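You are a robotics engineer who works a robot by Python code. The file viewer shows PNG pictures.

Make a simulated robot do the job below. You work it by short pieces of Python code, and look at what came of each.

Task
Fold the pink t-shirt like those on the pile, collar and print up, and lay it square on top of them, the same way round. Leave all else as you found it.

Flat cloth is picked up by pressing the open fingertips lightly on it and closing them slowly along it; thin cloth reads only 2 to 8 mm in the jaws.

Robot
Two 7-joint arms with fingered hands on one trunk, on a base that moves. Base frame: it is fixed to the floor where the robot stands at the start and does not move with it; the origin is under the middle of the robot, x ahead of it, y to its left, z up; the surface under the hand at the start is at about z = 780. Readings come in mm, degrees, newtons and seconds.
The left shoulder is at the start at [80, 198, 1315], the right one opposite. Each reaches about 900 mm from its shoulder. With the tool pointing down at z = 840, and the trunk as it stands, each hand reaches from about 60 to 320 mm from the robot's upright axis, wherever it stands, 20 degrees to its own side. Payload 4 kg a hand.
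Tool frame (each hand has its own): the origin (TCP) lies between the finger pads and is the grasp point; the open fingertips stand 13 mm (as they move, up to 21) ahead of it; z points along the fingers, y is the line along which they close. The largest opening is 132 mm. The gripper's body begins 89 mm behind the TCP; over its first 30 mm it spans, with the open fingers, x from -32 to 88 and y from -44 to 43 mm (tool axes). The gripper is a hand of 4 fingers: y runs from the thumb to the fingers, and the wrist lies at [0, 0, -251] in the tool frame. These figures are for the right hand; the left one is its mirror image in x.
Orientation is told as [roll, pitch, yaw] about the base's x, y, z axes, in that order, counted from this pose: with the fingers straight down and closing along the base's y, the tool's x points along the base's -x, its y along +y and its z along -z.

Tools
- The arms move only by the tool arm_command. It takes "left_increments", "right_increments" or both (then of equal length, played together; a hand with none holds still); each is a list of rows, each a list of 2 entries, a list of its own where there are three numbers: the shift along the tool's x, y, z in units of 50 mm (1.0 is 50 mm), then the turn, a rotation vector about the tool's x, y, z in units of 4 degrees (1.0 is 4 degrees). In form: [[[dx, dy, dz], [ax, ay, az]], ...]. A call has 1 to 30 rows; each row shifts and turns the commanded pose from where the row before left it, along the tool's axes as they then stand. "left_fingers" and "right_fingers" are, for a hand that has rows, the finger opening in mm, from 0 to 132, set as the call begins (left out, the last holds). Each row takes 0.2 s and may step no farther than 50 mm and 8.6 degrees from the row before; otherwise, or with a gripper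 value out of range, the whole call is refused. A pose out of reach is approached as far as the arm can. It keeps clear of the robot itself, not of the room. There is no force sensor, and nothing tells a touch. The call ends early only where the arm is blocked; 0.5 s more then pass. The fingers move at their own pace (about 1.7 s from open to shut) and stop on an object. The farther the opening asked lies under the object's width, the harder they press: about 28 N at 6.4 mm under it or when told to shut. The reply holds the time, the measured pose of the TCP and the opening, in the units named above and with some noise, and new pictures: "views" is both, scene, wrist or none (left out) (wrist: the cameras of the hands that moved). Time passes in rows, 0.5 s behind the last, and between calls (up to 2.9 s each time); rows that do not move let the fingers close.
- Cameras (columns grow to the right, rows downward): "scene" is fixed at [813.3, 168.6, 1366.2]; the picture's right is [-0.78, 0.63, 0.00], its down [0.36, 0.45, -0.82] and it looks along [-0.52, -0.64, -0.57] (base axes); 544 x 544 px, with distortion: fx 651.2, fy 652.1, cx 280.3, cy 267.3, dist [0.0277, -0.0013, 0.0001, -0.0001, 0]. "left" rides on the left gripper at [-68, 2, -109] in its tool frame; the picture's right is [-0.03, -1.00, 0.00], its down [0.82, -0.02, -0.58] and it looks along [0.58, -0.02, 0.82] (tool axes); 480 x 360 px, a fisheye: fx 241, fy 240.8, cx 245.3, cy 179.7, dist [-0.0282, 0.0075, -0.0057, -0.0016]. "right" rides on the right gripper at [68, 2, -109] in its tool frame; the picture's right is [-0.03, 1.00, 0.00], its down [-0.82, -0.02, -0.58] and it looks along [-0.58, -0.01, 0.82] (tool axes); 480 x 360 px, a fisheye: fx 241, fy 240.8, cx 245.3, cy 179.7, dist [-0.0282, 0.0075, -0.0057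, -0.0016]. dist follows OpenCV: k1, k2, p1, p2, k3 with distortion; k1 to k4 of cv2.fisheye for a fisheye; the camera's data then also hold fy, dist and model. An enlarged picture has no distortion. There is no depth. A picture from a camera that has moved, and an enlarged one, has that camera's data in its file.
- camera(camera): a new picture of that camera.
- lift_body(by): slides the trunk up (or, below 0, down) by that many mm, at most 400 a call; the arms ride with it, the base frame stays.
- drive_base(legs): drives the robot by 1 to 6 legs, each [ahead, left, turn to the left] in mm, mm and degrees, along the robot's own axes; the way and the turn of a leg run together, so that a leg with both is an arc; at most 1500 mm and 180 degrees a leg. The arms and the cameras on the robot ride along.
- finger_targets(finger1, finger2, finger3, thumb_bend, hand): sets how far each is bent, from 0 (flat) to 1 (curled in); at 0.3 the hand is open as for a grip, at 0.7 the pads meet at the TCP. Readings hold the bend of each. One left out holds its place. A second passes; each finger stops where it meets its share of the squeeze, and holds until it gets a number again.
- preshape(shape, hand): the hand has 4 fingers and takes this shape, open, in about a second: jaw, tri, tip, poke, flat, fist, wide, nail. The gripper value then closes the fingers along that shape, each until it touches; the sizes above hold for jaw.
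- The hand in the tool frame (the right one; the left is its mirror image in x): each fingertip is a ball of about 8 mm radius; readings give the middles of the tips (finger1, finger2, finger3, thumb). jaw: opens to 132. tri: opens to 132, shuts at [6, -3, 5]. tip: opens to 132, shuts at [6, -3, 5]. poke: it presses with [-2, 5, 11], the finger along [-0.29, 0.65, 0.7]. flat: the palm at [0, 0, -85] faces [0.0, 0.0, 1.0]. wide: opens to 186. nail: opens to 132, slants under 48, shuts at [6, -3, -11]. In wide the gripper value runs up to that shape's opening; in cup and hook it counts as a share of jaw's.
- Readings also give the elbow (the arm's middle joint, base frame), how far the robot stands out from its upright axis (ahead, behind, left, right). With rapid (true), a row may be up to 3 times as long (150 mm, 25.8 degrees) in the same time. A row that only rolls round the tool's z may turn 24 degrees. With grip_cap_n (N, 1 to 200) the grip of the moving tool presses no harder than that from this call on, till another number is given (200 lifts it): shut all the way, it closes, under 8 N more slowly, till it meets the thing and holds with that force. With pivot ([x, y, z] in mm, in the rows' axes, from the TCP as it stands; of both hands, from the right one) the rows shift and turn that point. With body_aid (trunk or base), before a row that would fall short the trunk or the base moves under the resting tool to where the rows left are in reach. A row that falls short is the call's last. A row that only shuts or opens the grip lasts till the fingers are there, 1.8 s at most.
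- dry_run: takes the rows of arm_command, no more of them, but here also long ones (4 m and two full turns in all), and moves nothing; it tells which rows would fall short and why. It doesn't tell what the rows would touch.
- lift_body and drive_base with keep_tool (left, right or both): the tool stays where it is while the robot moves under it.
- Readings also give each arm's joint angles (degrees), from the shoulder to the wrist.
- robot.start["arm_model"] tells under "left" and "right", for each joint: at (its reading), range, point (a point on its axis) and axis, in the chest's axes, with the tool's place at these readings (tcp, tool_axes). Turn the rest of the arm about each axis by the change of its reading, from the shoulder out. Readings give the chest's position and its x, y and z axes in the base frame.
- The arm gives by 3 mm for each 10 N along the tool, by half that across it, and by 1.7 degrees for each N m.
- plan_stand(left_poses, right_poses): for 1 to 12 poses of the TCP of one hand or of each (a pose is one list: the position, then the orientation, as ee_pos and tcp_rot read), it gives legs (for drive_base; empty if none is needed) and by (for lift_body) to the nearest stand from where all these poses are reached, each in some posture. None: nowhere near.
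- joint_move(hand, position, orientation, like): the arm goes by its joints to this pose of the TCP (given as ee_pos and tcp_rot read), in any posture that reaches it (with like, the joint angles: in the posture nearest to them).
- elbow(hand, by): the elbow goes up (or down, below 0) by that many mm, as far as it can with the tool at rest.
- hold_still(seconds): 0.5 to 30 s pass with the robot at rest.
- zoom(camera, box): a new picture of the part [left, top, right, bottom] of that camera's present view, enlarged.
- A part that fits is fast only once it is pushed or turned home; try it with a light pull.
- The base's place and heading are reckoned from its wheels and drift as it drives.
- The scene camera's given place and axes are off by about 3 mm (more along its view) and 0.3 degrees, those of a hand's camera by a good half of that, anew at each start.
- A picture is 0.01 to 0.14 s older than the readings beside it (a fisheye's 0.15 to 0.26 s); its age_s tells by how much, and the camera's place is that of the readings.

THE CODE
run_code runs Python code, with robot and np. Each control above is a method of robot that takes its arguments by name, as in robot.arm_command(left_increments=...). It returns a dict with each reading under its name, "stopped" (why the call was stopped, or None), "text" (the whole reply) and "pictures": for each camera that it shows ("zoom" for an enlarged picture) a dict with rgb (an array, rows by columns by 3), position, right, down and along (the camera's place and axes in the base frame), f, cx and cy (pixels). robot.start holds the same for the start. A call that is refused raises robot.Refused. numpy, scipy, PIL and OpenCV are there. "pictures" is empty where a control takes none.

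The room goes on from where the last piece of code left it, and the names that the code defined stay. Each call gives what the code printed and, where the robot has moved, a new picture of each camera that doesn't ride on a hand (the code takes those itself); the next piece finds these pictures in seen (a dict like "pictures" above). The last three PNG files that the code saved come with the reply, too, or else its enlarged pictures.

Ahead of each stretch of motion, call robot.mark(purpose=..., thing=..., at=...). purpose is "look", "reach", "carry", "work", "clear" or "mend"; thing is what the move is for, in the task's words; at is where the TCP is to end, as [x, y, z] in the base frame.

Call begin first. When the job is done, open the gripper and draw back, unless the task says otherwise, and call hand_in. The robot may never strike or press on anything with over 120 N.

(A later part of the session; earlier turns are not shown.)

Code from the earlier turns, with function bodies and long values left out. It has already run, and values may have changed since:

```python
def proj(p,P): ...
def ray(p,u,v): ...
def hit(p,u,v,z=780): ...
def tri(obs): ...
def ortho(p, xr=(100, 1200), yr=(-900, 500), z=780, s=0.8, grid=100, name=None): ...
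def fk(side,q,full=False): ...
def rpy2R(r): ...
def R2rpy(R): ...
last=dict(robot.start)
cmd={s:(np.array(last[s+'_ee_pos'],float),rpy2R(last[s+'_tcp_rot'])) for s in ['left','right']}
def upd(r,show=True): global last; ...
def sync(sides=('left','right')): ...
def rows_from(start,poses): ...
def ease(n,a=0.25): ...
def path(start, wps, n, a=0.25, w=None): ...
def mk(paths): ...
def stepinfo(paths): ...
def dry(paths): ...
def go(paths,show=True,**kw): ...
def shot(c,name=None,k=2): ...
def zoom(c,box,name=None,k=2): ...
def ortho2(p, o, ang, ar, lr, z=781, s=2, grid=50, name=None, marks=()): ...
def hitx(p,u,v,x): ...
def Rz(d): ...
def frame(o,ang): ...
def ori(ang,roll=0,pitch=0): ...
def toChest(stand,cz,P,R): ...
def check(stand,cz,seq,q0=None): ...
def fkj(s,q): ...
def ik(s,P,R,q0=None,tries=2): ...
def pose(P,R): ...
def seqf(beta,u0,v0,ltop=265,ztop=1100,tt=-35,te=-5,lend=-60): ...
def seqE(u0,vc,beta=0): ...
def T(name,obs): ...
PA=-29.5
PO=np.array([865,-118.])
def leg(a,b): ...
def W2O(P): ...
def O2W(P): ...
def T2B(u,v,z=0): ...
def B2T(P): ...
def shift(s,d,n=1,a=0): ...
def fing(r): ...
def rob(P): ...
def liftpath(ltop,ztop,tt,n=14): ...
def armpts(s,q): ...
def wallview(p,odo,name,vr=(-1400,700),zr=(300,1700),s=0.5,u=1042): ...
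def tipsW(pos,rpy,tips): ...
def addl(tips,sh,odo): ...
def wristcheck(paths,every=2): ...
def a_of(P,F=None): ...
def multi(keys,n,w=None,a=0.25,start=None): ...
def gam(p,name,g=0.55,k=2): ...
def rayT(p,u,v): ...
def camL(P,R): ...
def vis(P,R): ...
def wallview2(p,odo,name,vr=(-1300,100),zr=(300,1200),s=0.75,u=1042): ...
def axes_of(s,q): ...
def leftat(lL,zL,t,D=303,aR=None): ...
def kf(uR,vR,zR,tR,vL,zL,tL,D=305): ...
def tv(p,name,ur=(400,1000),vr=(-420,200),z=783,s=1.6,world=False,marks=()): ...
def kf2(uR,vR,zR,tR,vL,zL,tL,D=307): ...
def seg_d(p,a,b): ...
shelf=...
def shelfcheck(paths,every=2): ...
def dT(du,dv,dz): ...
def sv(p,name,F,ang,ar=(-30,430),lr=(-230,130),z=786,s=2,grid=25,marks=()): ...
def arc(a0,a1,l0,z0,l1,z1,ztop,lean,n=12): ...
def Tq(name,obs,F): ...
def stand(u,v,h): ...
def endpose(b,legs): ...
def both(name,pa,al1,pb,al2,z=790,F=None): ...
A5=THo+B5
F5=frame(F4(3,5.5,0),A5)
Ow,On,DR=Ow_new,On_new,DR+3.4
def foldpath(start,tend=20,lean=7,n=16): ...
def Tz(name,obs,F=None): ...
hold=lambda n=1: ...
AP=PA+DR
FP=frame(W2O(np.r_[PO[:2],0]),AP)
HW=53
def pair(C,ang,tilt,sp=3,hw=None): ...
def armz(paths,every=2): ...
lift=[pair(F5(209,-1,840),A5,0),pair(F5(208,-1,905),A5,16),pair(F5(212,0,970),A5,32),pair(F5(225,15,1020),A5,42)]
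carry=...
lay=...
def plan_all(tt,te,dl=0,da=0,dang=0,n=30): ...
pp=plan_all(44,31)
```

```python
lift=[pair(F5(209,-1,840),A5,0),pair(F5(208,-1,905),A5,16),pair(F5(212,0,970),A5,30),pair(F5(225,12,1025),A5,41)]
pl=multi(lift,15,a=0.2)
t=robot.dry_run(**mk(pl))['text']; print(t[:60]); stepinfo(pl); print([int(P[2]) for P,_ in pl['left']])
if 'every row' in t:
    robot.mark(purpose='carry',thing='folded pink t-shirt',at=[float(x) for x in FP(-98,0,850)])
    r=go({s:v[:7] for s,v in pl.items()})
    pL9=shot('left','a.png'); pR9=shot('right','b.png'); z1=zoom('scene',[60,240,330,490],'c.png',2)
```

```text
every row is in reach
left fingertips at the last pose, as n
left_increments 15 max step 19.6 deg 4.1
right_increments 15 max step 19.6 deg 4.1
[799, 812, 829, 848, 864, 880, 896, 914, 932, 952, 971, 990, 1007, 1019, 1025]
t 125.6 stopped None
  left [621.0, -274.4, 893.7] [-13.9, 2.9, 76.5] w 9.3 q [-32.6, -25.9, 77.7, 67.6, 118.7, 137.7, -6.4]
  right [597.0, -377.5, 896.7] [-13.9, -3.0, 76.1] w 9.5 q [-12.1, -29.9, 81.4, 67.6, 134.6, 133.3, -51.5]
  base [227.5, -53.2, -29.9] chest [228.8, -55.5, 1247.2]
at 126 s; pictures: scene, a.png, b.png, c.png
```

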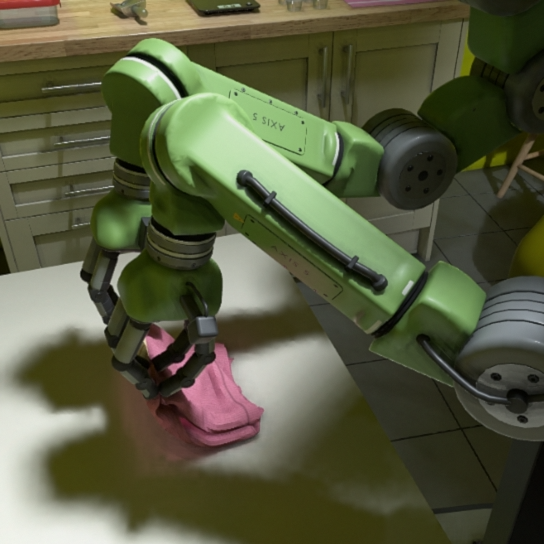

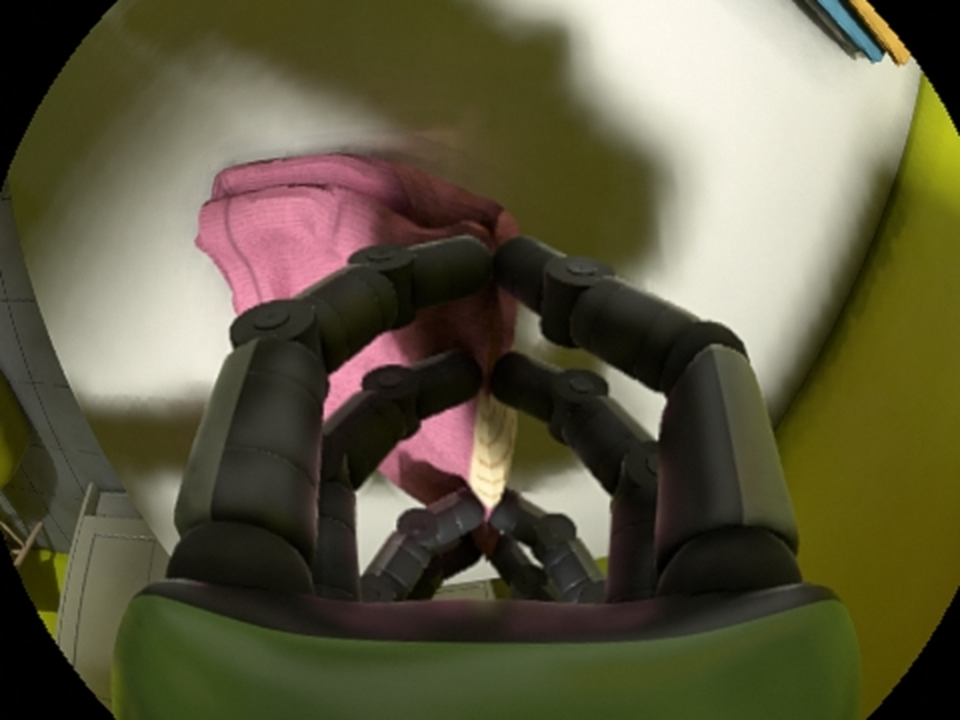

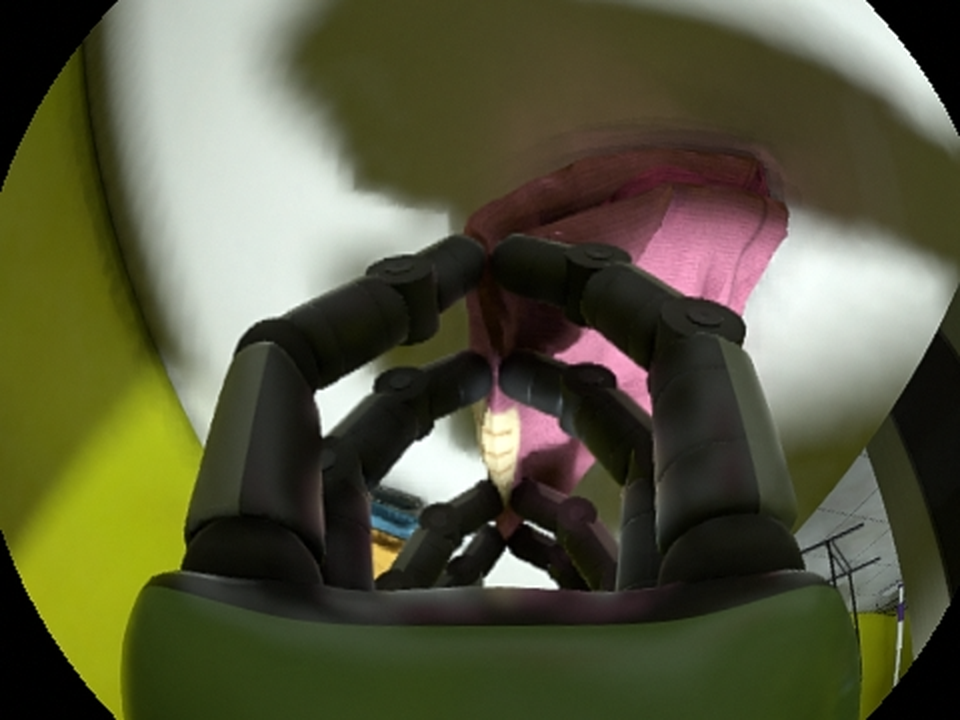

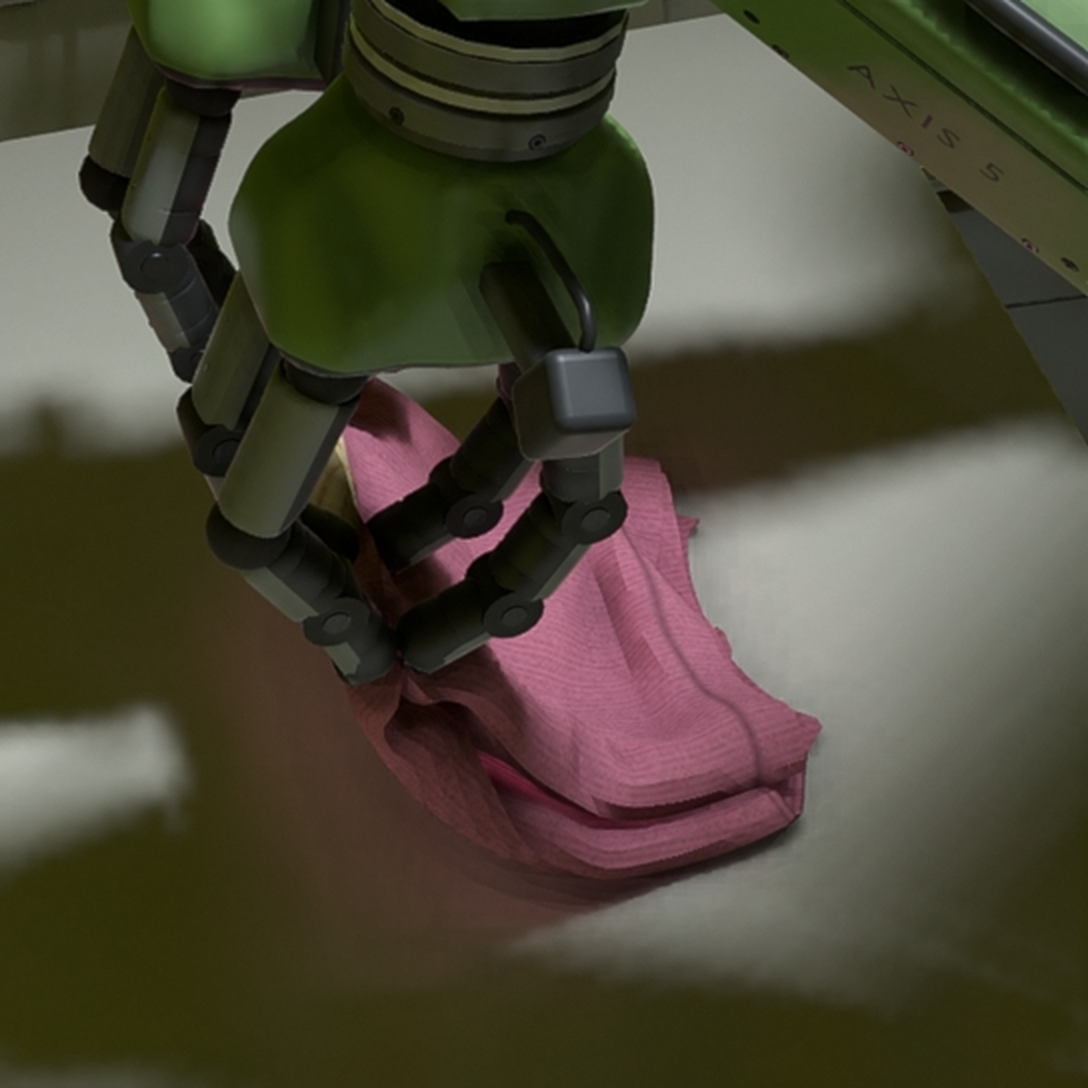

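```python
r=go({s:v[7:] for s,v in pl.items()})
pL10=shot('left','a.png'); pR10=shot('right','b.png'); z1=zoom('scene',[20,180,330,490],'c.png',2)
```

```text
t 127.7 stopped None
  left [641.0, -266.9, 1025.6] [-40.8, 2.8, 76.6] w 9.1 q [-43.5, -34.3, 86.7, 80.4, 97.2, 132.0, -4.7]
  right [615.9, -369.7, 1024.8] [-41.1, -3.1, 76.6] w 9.0 q [-13.8, -37.8, 78.1, 97.8, 143.4, 119.6, -40.2]
  base [227.5, -53.2, -29.9] chest [228.9, -56.3, 1246.5]
at 129 s; pictures: scene, a.png, b.png, c.png
```

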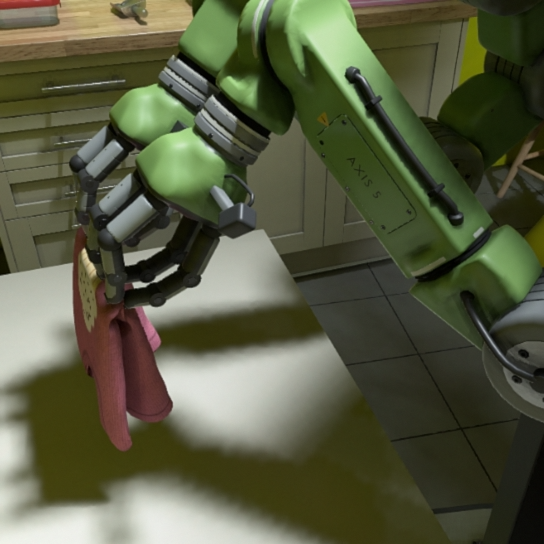

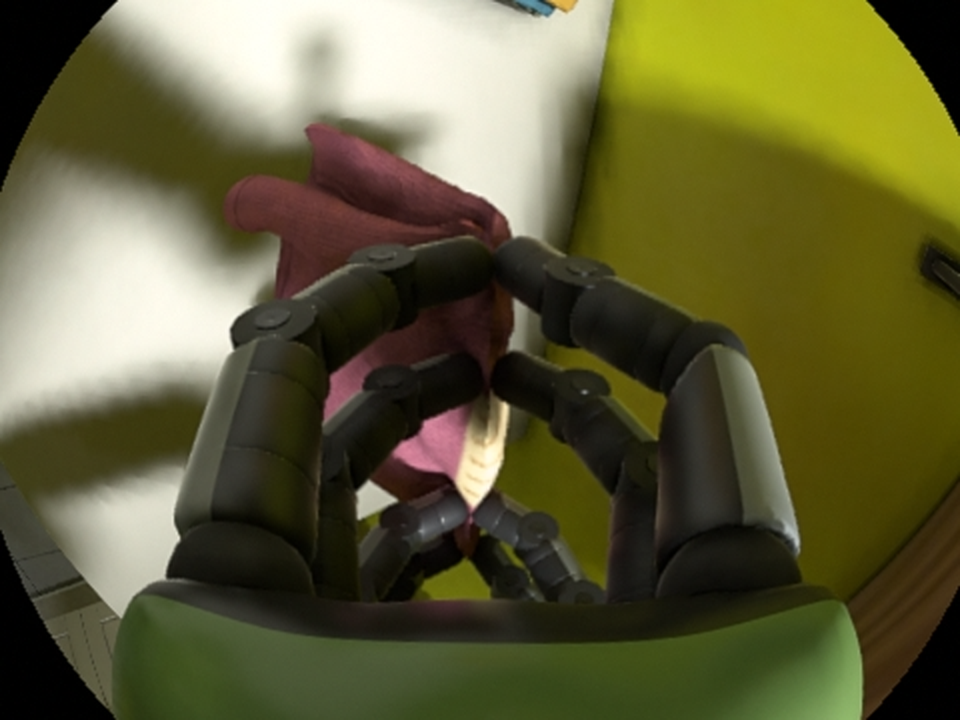

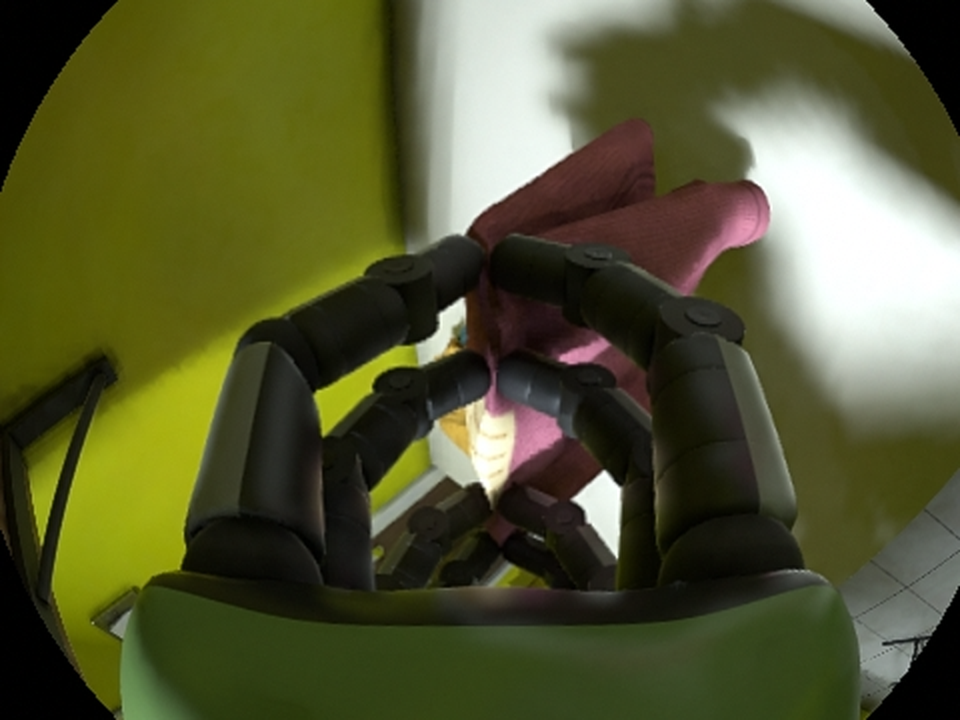

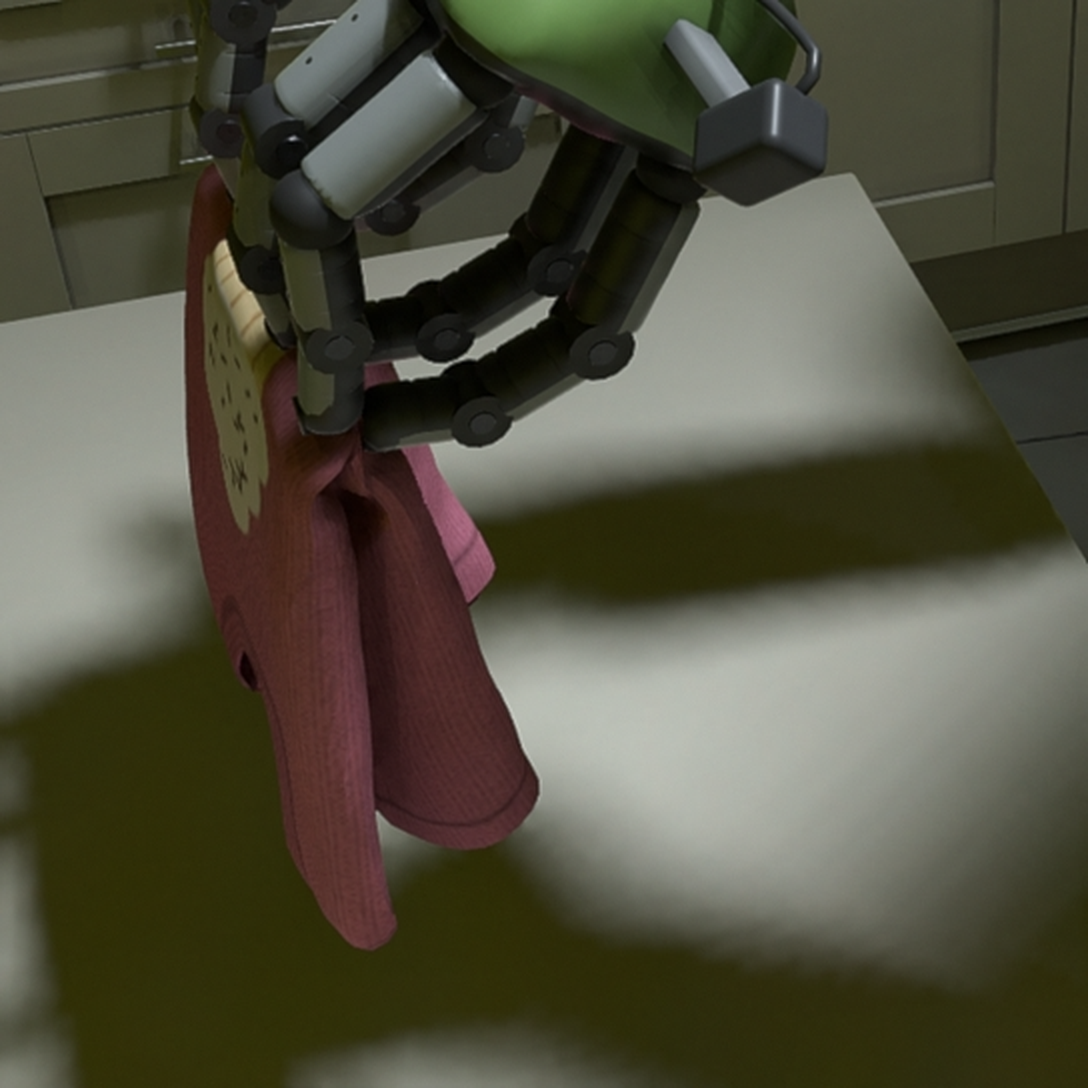

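```python
C0=(cmd['left'][0]+cmd['right'][0])/2; print('TCP mid',np.round(a_of(C0,F5)))
Tz('shoulder L',[(pL10,312,126),(z1,372,948)])
Tz('hem L near',[(pL10,226,205),(z1,538,785)])
Tz('hem L outer',[(pL10,255,176),(z1,480,848)])
Tz('hem R near',[(pR10,769,205),(z1,494,572)])
Tz('print top edge',[(pR10,495,445),(pL10,487,452)])
for nm,p,u,v,z in (('shR',pR10,640,120,838),('shL',pL10,312,126,838)):
    print(nm,np.round(a_of(hit(p,u/2,v/2,z),F5)))
zL=zoom('left',[95,40,275,220]); gam(zL,'a.png',0.6); zR=zoom('right',[220,40,400,220]); gam(zR,'b.png',0.6)
zS=zoom('scene',[60,310,200,460]); gam(zS,'c.png',0.6)
```

```text
TCP mid [ 225.   12. 1025.]
shoulder L [248.7  94.1 847.8] [array([0.4, 0.2]), array([0.8, 0.3])]
hem L near [191.9  65.3 861.7] [array([-0.,  0.]), array([-0.,  0.])]
hem L outer [212.2  73.8 851.9] [array([0.4, 0.1]), array([0.7, 0.2])]
hem R near [182.7 -41.4 854.2] [array([3.6, 2. ]), array([-6.5,  0.4])]
print top edge [ 230.2    9.  1022.7] [array([-2.1,  0.2]), array([-2. , -0.2])]
shR [271. -69. 838.]
shL [252.  93. 838.]
at 129 s; pictures: a.png, b.png, c.png
```

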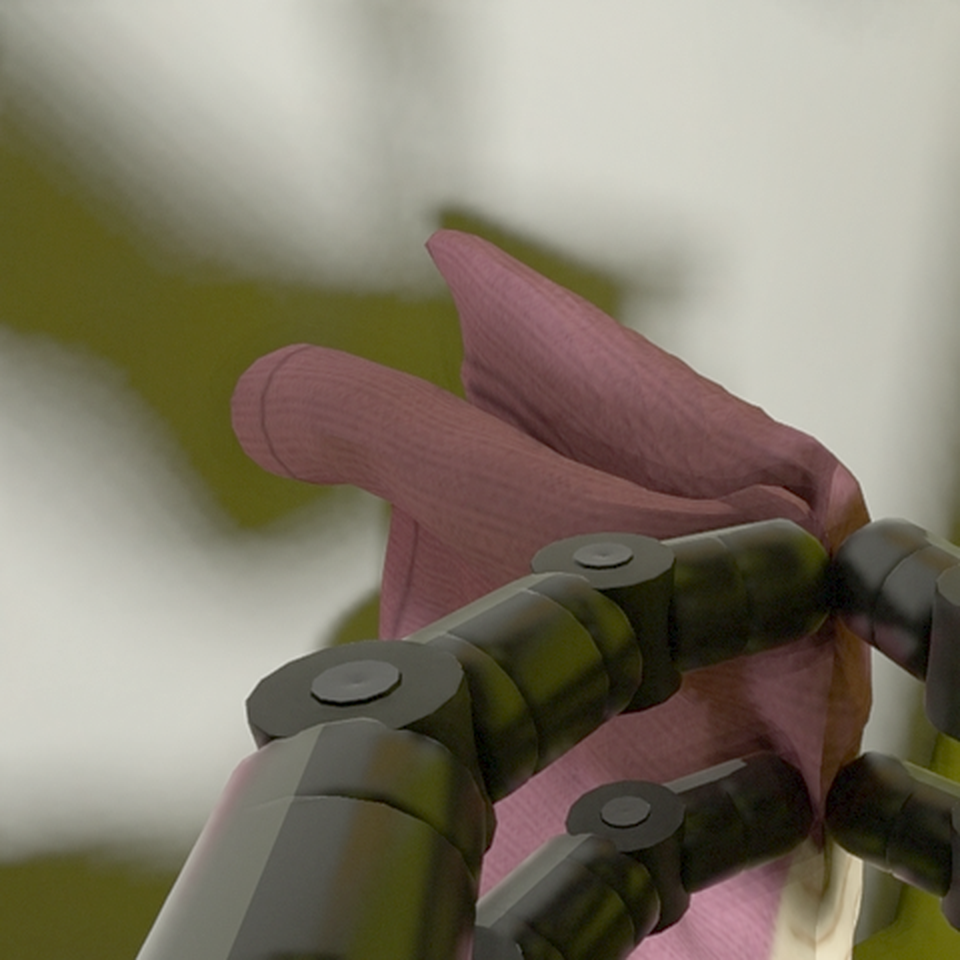

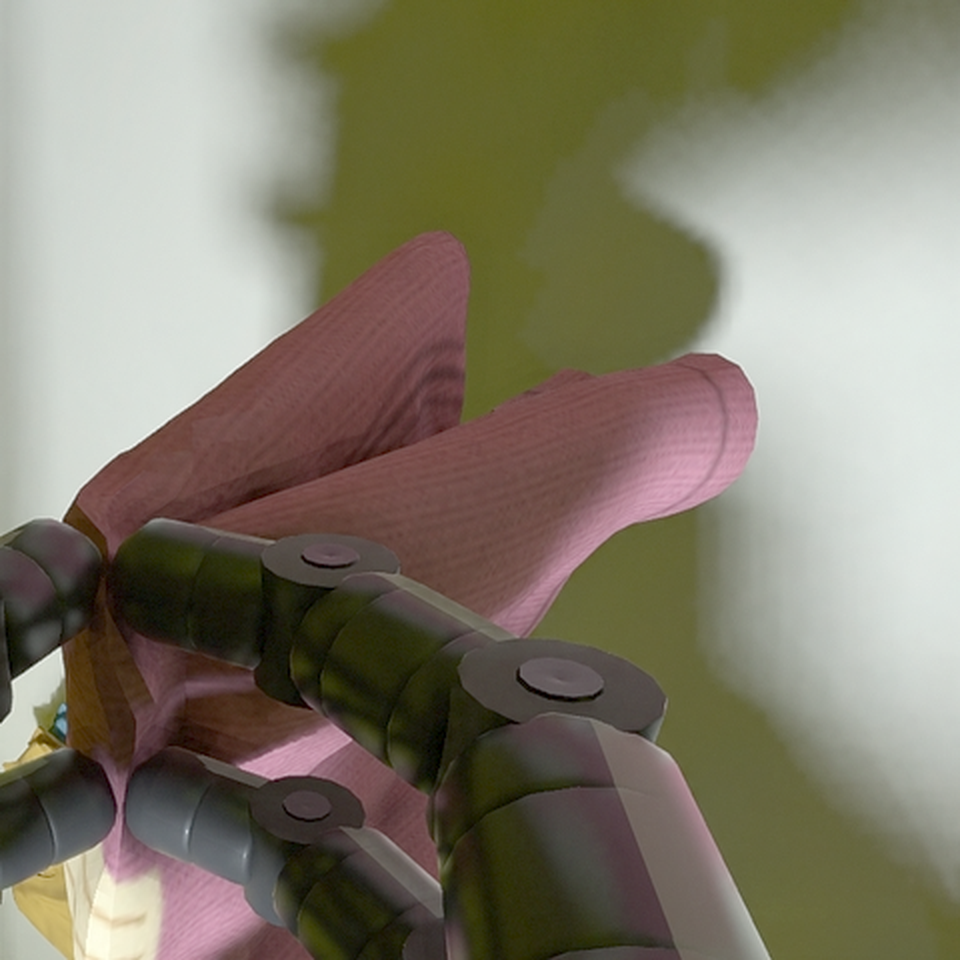

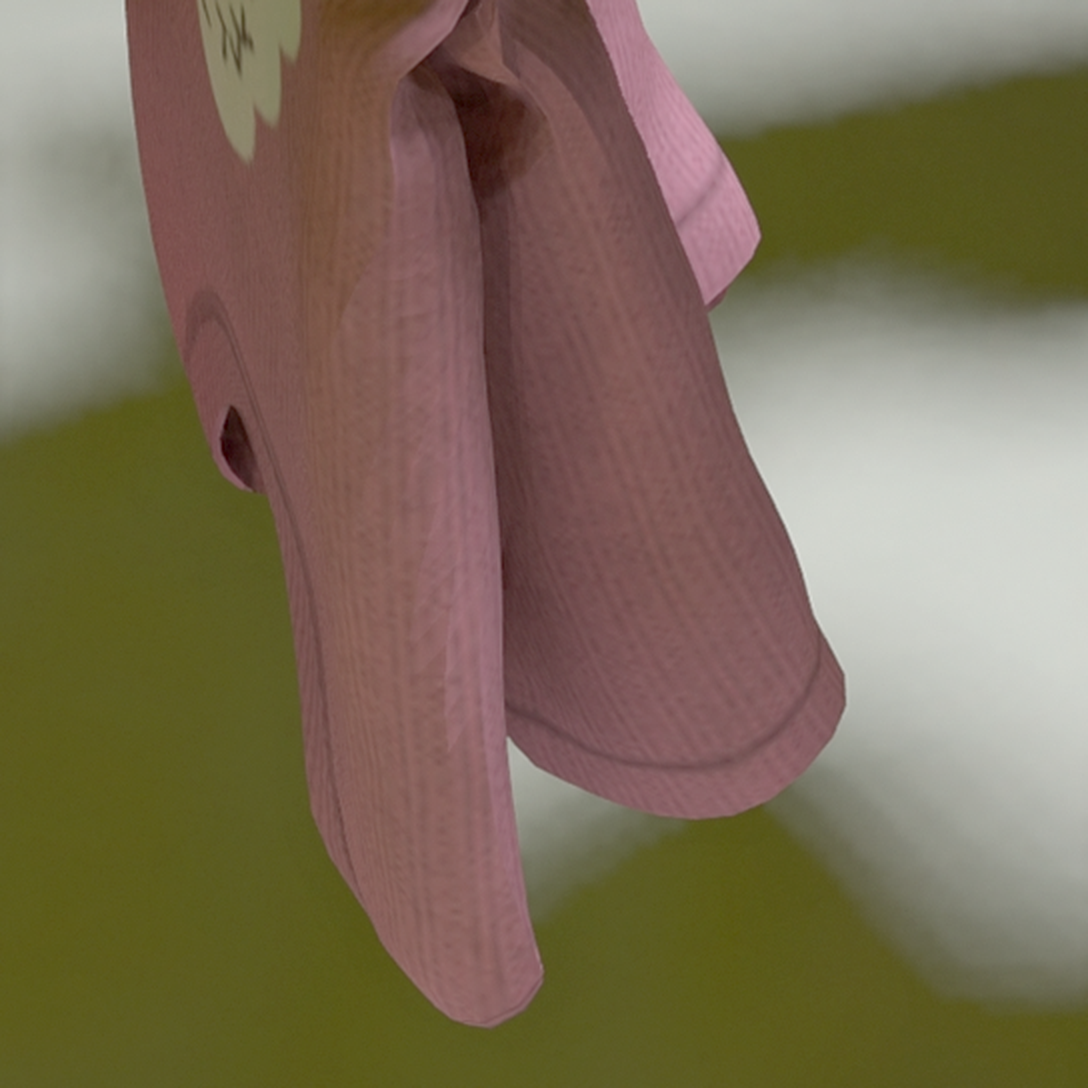

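```python
def laykeys(G,A,tt=46,te=34):
    return [pair(G(124,0,1002),A,tt),pair(G(85,0,996),A,tt),pair(G(35,0,986),A,tt-2),pair(G(-20,0,956),A,tt-5),pair(G(-65,0,910),A,tt-8),pair(G(-88,0,872),A,te+2),pair(G(-96,0,850),A,te)]
def simulate(b,keys,n=30,every=2):
    cz=last['chest position'][2]; b0=np.array(last['robot x, y, heading'])
    st={}
    for s in ('left','right'):
        P,R=cmd[s]; Rd=Rz(b[2]-b0[2]); st[s]=(Rd@(P-[b0[0],b0[1],0])+[b[0],b[1],0],Rd@R)
    print('start',{s:np.round(B2T(st[s][0])) for s in st})
    pp=multi(keys,n,a=0.01,start=st)
    for s,ps in pp.items():
        q=np.array(last[s+'_joint angles']); out=[]
        for i,(P,R) in enumerate(ps):
            p,r_=toChest(b,cz,P,R); q,e=ik(s,p,r_,q,tries=1)
            if i%every==every-1:
                _,_,pts=fk(s,q,True); W=[B2T(Rz(b[2])@x+[b[0],b[1],cz]) for x in pts]
                d=min(min(seg_d(p_,W[k],W[k+1]) for p_ in shelf) for k in range(0,6))
                out.append(f'{i+1}: q{np.round(q).astype(int)} tcp{np.round(B2T(P)).astype(int)} shelf {d:.0f} e{e:.0f}')
        print(s,*out,sep='\n   ')
bS=stand(222,108,-5)
keys=[pair(FP(-85,-25,1043),AP+3,44),pair(FP(10,0,1046),AP,46),pair(FP(115,0,1040),AP,46)]+laykeys(FP,AP)
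simulate(bS,keys); print(leg(np.array(last['robot x, y, heading']),bS))
```

```text
start {'left': array([ 687.,   88., 1025.]), 'right': array([ 707.,  -16., 1025.])}
left
   2: q[-32 -41  85  92 110 125 -12] tcp[ 701  144 1032] shelf 228 e0
   4: q[-19 -42  83  97 124 120 -22] tcp[ 722  188 1038] shelf 256 e0
   6: q[ -8 -38  82  94 137 117 -31] tcp[ 752  218 1042] shelf 279 e0
   8: q[ -2 -30  80  87 145 114 -36] tcp[ 790  231 1044] shelf 289 e0
   10: q[  0 -19  77  78 149 110 -36] tcp[ 837  235 1046] shelf 290 e0
   12: q[  1  -8  72  68 153 105 -35] tcp[ 885  235 1046] shelf 291 e0
   14: q[  1   5  66  58 155  99 -33] tcp[ 939  226 1044] shelf 283 e0
   16: q[  0  14  60  51 157  94 -30] tcp[ 975  218 1040] shelf 274 e0
   18: q[  0  13  56  51 160  88 -28] tcp[ 982  217 1000] shelf 284 e0
   20: q[  0   0  63  60 158  93 -30] tcp[932 226 994] shelf 295 e0
   22: q[  1 -10  67  68 156  98 -33] tcp[888 233 983] shelf 306 e0
   24: q[  2 -20  69  74 156 100 -34] tcp[847 240 960] shelf 318 e0
   26: q[  2 -27  69  79 156  99 -35] tcp[813 245 929] shelf 337 e0
   28: q[  3 -33  67  83 157  96 -34] tcp[786 250 892] shelf 359 e0
   30: q[  3 -35  64  83 159  93 -34] tcp[767 253 850] shelf 381 e0
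right
   2: q[-27 -34  79  93 131 120 -28] tcp[ 709   40 1032] shelf 168 e0
   4: q[-37 -26  79  84 121 120 -18] tcp[ 722   84 1038] shelf 177 e0
   6: q[-41 -17  77  75 115 120 -11] tcp[ 744  113 1042] shelf 188 e0
   8: q[-41  -8  73  68 114 117  -7] tcp[ 776  126 1044] shelf 189 e0
   10: q[-39   2  67  61 117 112  -3] tcp[ 821  130 1046] shelf 181 e0
   12: q[-36  12  60  54 120 106   0] tcp[ 867  131 1046] shelf 174 e0
   14: q[-32  24  52  47 126  99   2] tcp[ 921  122 1044] shelf 162 e0
   16: q[-30  32  45  41 130  93   4] tcp[ 958  114 1040] shelf 152 e0
   18: q[-29  31  41  41 132  87   8] tcp[ 964  113 1000] shelf 171 e0
   20: q[-32  19  49  49 128  94   6] tcp[914 121 994] shelf 185 e0
   22: q[-35  10  55  55 125 100   5] tcp[870 128 983] shelf 198 e0
   24: q[-38   3  58  59 123 104   5] tcp[830 135 960] shelf 217 e0
   26: q[-40  -3  59  63 122 105   7] tcp[796 141 929] shelf 242 e0
   28: q[-42  -8  57  65 123 104  11] tcp[768 145 892] shelf 272 e0
   30: q[-43 -10  54  66 126 102  14] tcp[750 149 850] shelf 300 e0
[-20.51187762766508, 71.37108550133654, 7.25]
at 129 s; pictures: none, as the robot has not moved
```

```python
b0=np.array(last['robot x, y, heading'])
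r=robot.drive_base(legs=[leg(b0,bS)]); upd(r); print([l for l in r['text'].split('\n') if 'short' in l or 'bump' in l or 'stop' in l])
b1=np.array(last['robot x, y, heading'])
for s in ('left','right'):
    P,R=cmd[s]; Rd=Rz(b1[2]-b0[2]); Pn=Rd@(P-[b0[0],b0[1],0])+[b1[0],b1[1],0]
    print(s,'pred',np.round(Pn,1),'meas',last[s+'_ee_pos']); cmd[s]=(Pn,Rd@R)
pc=multi([pair(FP(-150,-62,1036),AP+8,43),pair(FP(-95,-8,1045),AP,45)],9)
t=robot.dry_run(**mk(pc))['text']; print(t[:60]); stepinfo(pc); shelfcheck(pc,3)
if 'every row' in t and not r['stopped']:
    r=go(pc)
    pL11=shot('left','a.png'); pR11=shot('right','b.png')
```

```text
t 130.5 stopped None
  left [678.2, -137.3, 1026.1] [-40.9, 3.1, 83.9] w 9.1 q [-43.6, -34.4, 86.6, 80.9, 97.3, 131.8, -4.5]
  right [666.2, -241.8, 1024.6] [-40.9, -2.8, 83.9] w 9.0 q [-13.8, -37.7, 78.6, 97.2, 143.0, 120.1, -40.7]
  base [241.9, 20.3, -22.5] chest [243.2, 20.0, 1247.1]
[]
left pred [ 678.9 -138.9 1025. ] meas [678.2, -137.3, 1026.1]
right pred [ 667.4 -244.2 1025. ] meas [666.2, -241.8, 1024.6]
every row is in reach
left fingertips at the last pose, as n
left_increments 9 max step 30.5 deg 3.1
right_increments 9 max step 30.2 deg 3.2
left
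   3: j2=-47 d=[497 498 556 452 262 250]
   6: j2=-46 d=[497 498 564 468 306 293]
   9: j2=-36 d=[497 498 531 448 321 311]
right
   3: j2=-36 d=[422 423 471 376 196 185]
   6: j2=-26 d=[422 423 442 359 225 212]
   9: j2=-11 d=[422 423 402 328 225 216]
t 133.7 stopped None
  left [800.6, -15.6, 1043.2] [-44.7, 2.8, 63.4] w 9.1 q [1.5, -33.1, 77.7, 96.1, 146.0, 118.5, -41.4]
  right [752.2, -109.6, 1044.4] [-44.9, -3.0, 63.0] w 9.0 q [-46.9, -10.6, 75.5, 68.4, 106.1, 121.4, -4.2]
  base [241.8, 19.9, -22.5] chest [243.7, 19.3, 1243.7]
at 134 s; pictures: scene, a.png, b.png
```

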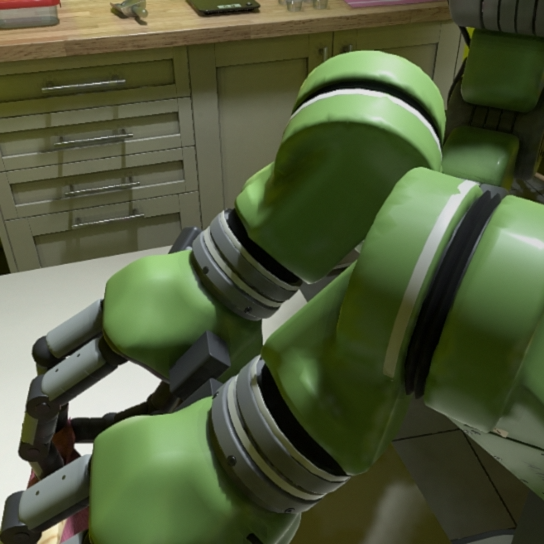

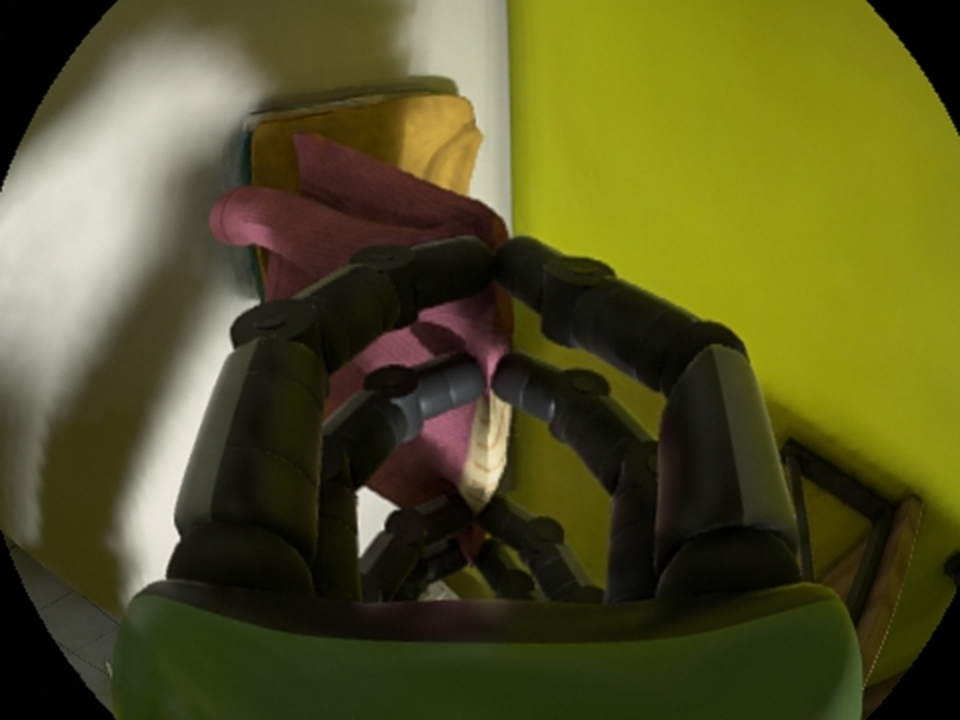

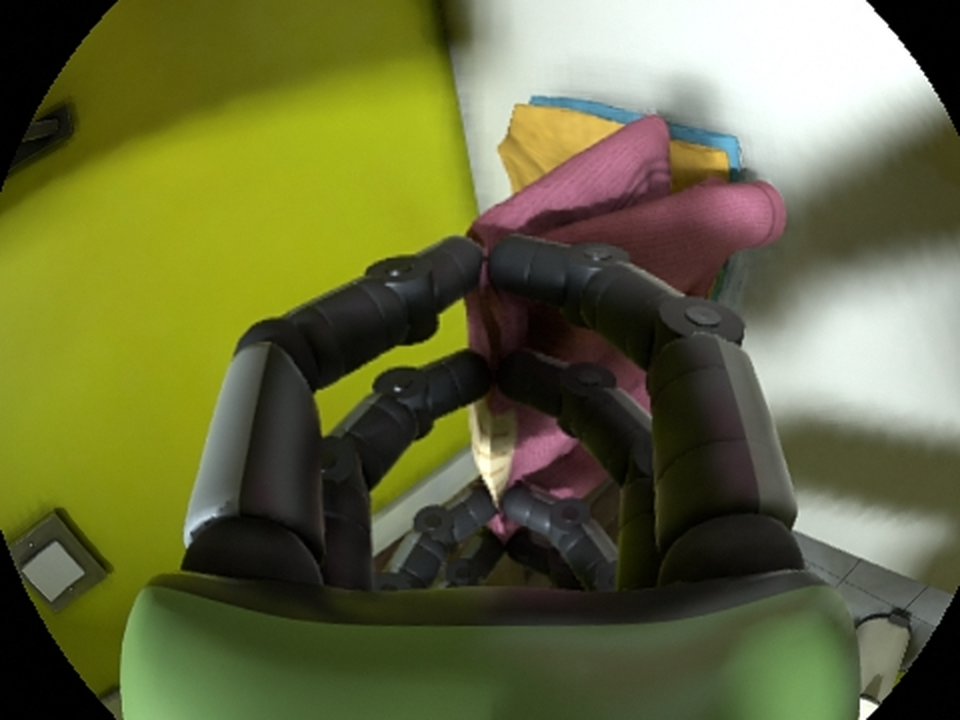

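```python
zL=zoom('left',[100,20,270,190]); zR=zoom('right',[225,20,395,190])
sv(zL,'a.png',FP,AP,ar=(-140,140),lr=(-130,130),z=826,s=3); sv(zR,'b.png',FP,AP,ar=(-140,140),lr=(-130,130),z=826,s=3)
print(np.round(a_of(zL['position'],FP)),np.round(a_of(zR['position'],FP)))
sv(pL11,'c.png',FP,AP,ar=(-140,260),lr=(-200,200),z=780,s=2)
```

```text
[-175.  115. 1116.] [-174. -134. 1116.]
at 136 s; pictures: a.png, b.png, c.png
```

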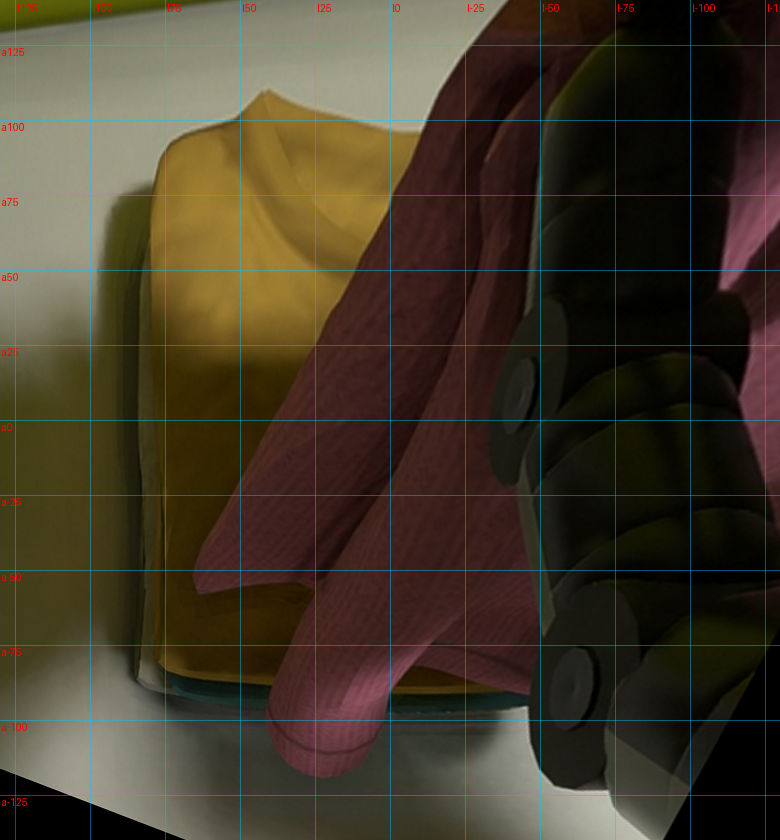

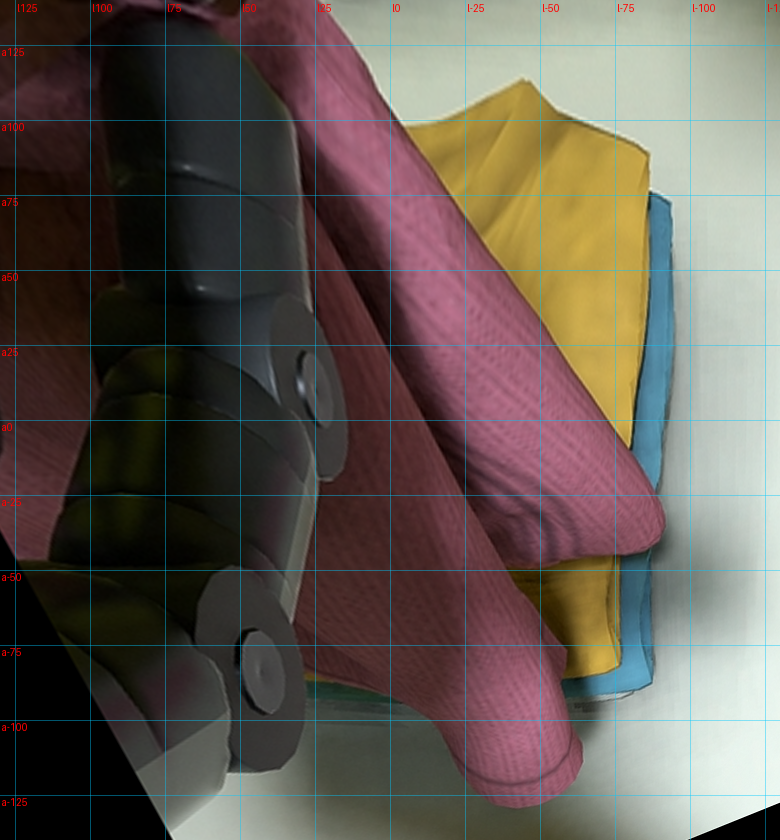

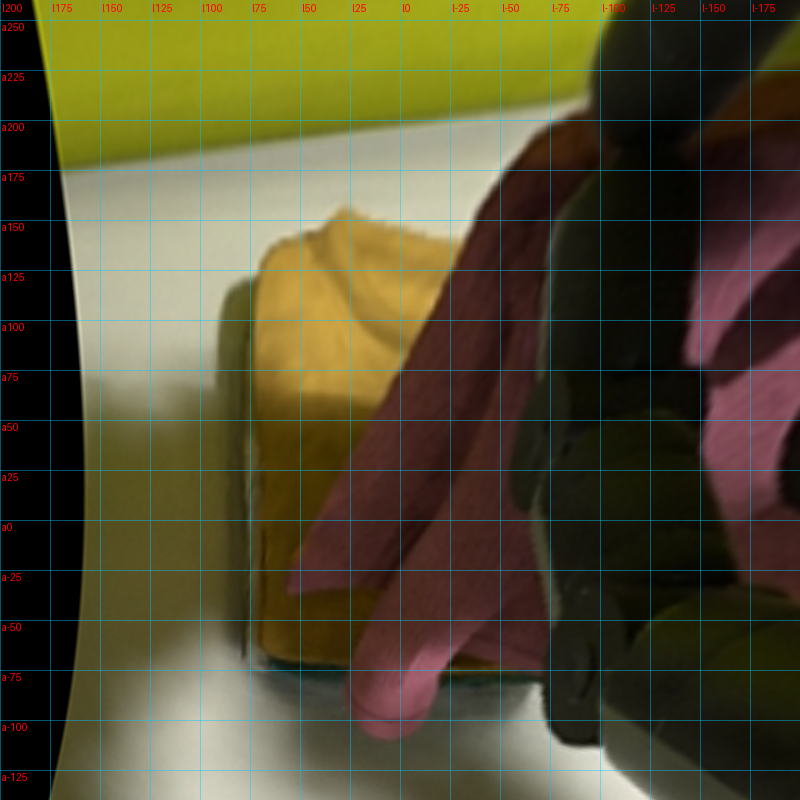

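```python
AG=AP-0.3; G=frame(FP(10,-1.5,0),AG)
k_over=[pair(G(-10,0,1046),AG,46),pair(G(90,0,1044),AG,46),pair(G(122,0,1026),AG,46),pair(G(122,0,1003),AG,46),pair(G(88,0,995),AG,46),pair(G(30,0,989),AG,44)]
po=multi(k_over,19,w=[95,100,48,40,50,70],a=0.15)
k_lay=[pair(G(-20,0,964),AG,41),pair(G(-62,0,920),AG,38),pair(G(-86,0,876),AG,36),pair(G(-94,0,852),AG,34)]
st={s:po[s][-1] for s in po}; pz=multi(k_lay,11,start=st,a=0.2)
allp={s:po[s]+pz[s] for s in po}
t=robot.dry_run(**mk(allp))['text']; print(t[:300]); stepinfo(allp); shelfcheck(allp,2)
print([tuple(np.round(a_of((a_[0]+b_[0])/2,G))[[0,2]].astype(int).tolist()) for a_,b_ in zip(allp['left'],allp['right'])])
if 'every row' in t:
    r=go(po)
    pL12=shot('left','a.png'); pR12=shot('right','b.png')
```

```text
every row is in reach
left fingertips at the last pose, as now bent (base frame): [[818.0, 3.0, 847.0], [801.0, -29.0, 848.0], [813.0, -35.0, 857.0], [830.0, -3.0, 854.0]]
right fingertips at the last pose, as now bent (base frame): [[752.0, -121.0, 845.0], [768.0, -89.0, 845.0], [779.0, -95.0, 854.
left_increments 30 max step 25.8 deg 1.3
right_increments 30 max step 25.8 deg 1.3
left
   2: j2=-27 d=[497 498 516 435 312 306]
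   4: j2=-17 d=[497 498 489 412 299 297]
   6: j2=-6 d=[497 498 460 389 290 290]
   8: j2=6 d=[497 498 428 365 281 281]
   10: j2=15 d=[497 493 404 349 275 273]
   12: j2=18 d=[497 491 404 353 278 274]
   14: j2=13 d=[497 496 419 367 285 285]
   16: j2=3 d=[497 498 445 385 293 293]
   18: j2=-4 d=[497 498 464 399 298 298]
   20: j2=-6 d=[497 498 472 405 302 302]
   22: j2=-14 d=[497 498 494 424 311 311]
   24: j2=-21 d=[497 498 519 447 325 325]
   26: j2=-26 d=[497 498 542 471 344 344]
   28: j2=-30 d=[497 498 562 493 366 366]
   30: j2=-30 d=[497 498 567 501 376 376]
right
   2: j2=-6 d=[422 424 389 315 212 207]
   4: j2=2 d=[422 424 362 288 190 189]
   6: j2=12 d=[422 422 331 260 173 173]
   8: j2=22 d=[422 411 295 229 161 164]
   10: j2=31 d=[422 389 264 205 152 156]
   12: j2=34 d=[422 382 262 211 160 164]
   14: j2=29 d=[422 395 282 230 173 174]
   16: j2=20 d=[422 414 314 255 183 183]
   18: j2=14 d=[422 421 335 272 192 192]
   20: j2=11 d=[422 422 344 280 195 195]
   22: j2=5 d=[422 424 367 302 206 206]
   24: j2=-1 d=[422 424 392 327 227 227]
   26: j2=-5 d=[422 424 415 353 252 252]
   28: j2=-8 d=[422 424 434 377 281 281]
   30: j2=-8 d=[422 424 440 386 294 294]
[(-98, 1045), (-82, 1045), (-60, 1046), (-36, 1046), (-12, 1046), (13, 1046), (39, 1046), (63, 1045), (86, 1044), (106, 1040), (121, 1028), (122, 1014), (122, 1002), (108, 998), (87, 995), (68, 992), (50, 990), (36, 989), (30, 989), (23, 987), (8, 980), (-10, 970), (-27, 959), (-42, 944), (-56, 928), (-68, 911), (-78, 893), (-87, 874), (-92, 859), (-94, 852)]
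t 140.0 stopped None
  left [924.5, -70.8, 991.2] [-44.2, 3.2, 62.7] w 9.1 q [0.9, -4.1, 58.2, 73.7, 154.9, 100.8, -33.6]
  right [874.4, -162.7, 988.9] [-44.3, -3.2, 62.7] w 9.0 q [-35.0, 11.9, 53.2, 55.2, 124.6, 99.6, 5.0]
  base [241.8, 19.9, -22.5] chest [244.3, 19.0, 1249.7]
at 141 s; pictures: scene, a.png, b.png
```

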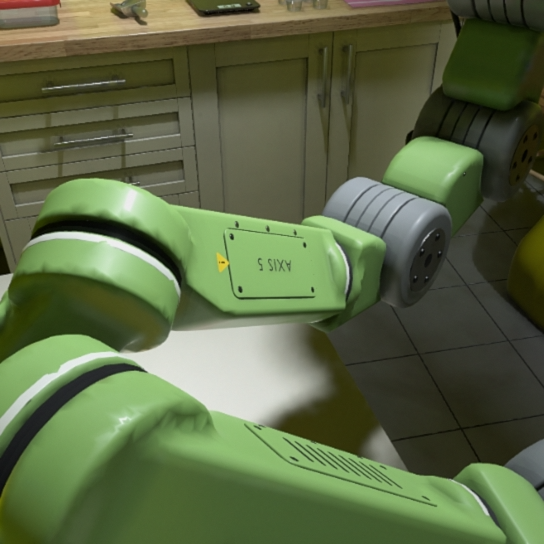

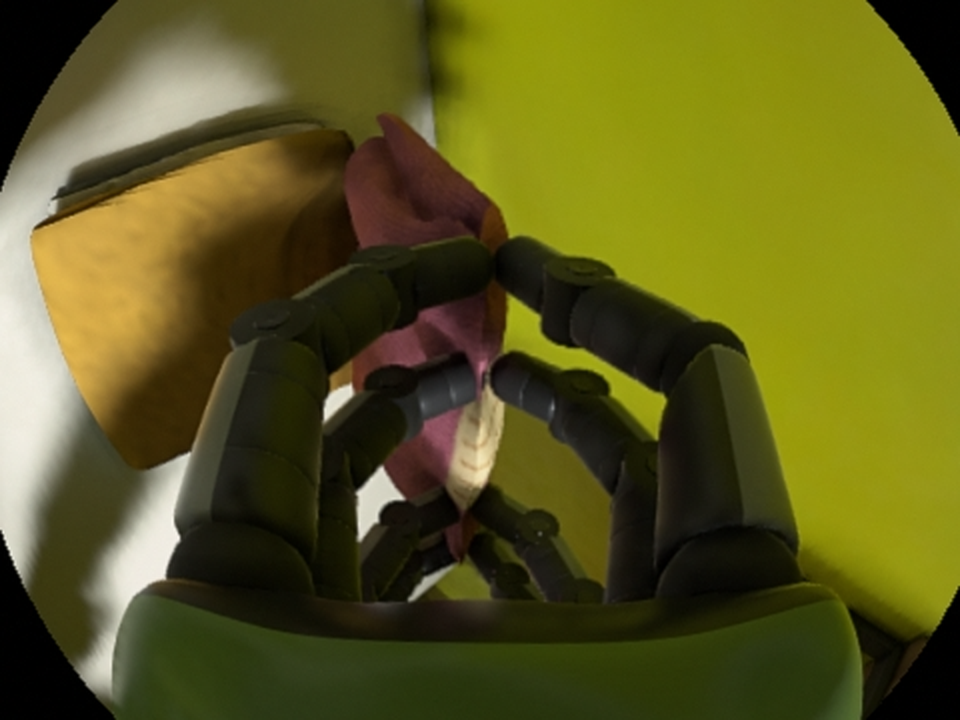

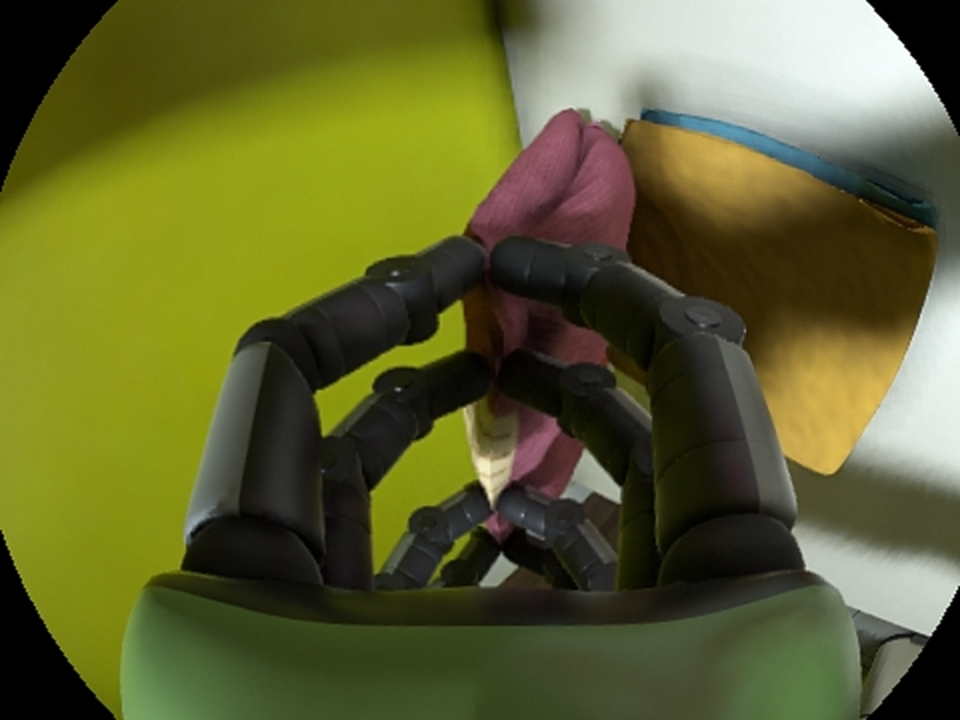

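```python
sv(pL12,'a.png',G,AG,ar=(-140,160),lr=(-130,130),z=826,s=3); sv(pR12,'b.png',G,AG,ar=(-140,160),lr=(-130,130),z=826,s=3)
zL=zoom('left',[140,40,260,160]); gam(zL,'c.png',0.55)
```

```text
at 141 s; pictures: a.png, b.png, c.png
```

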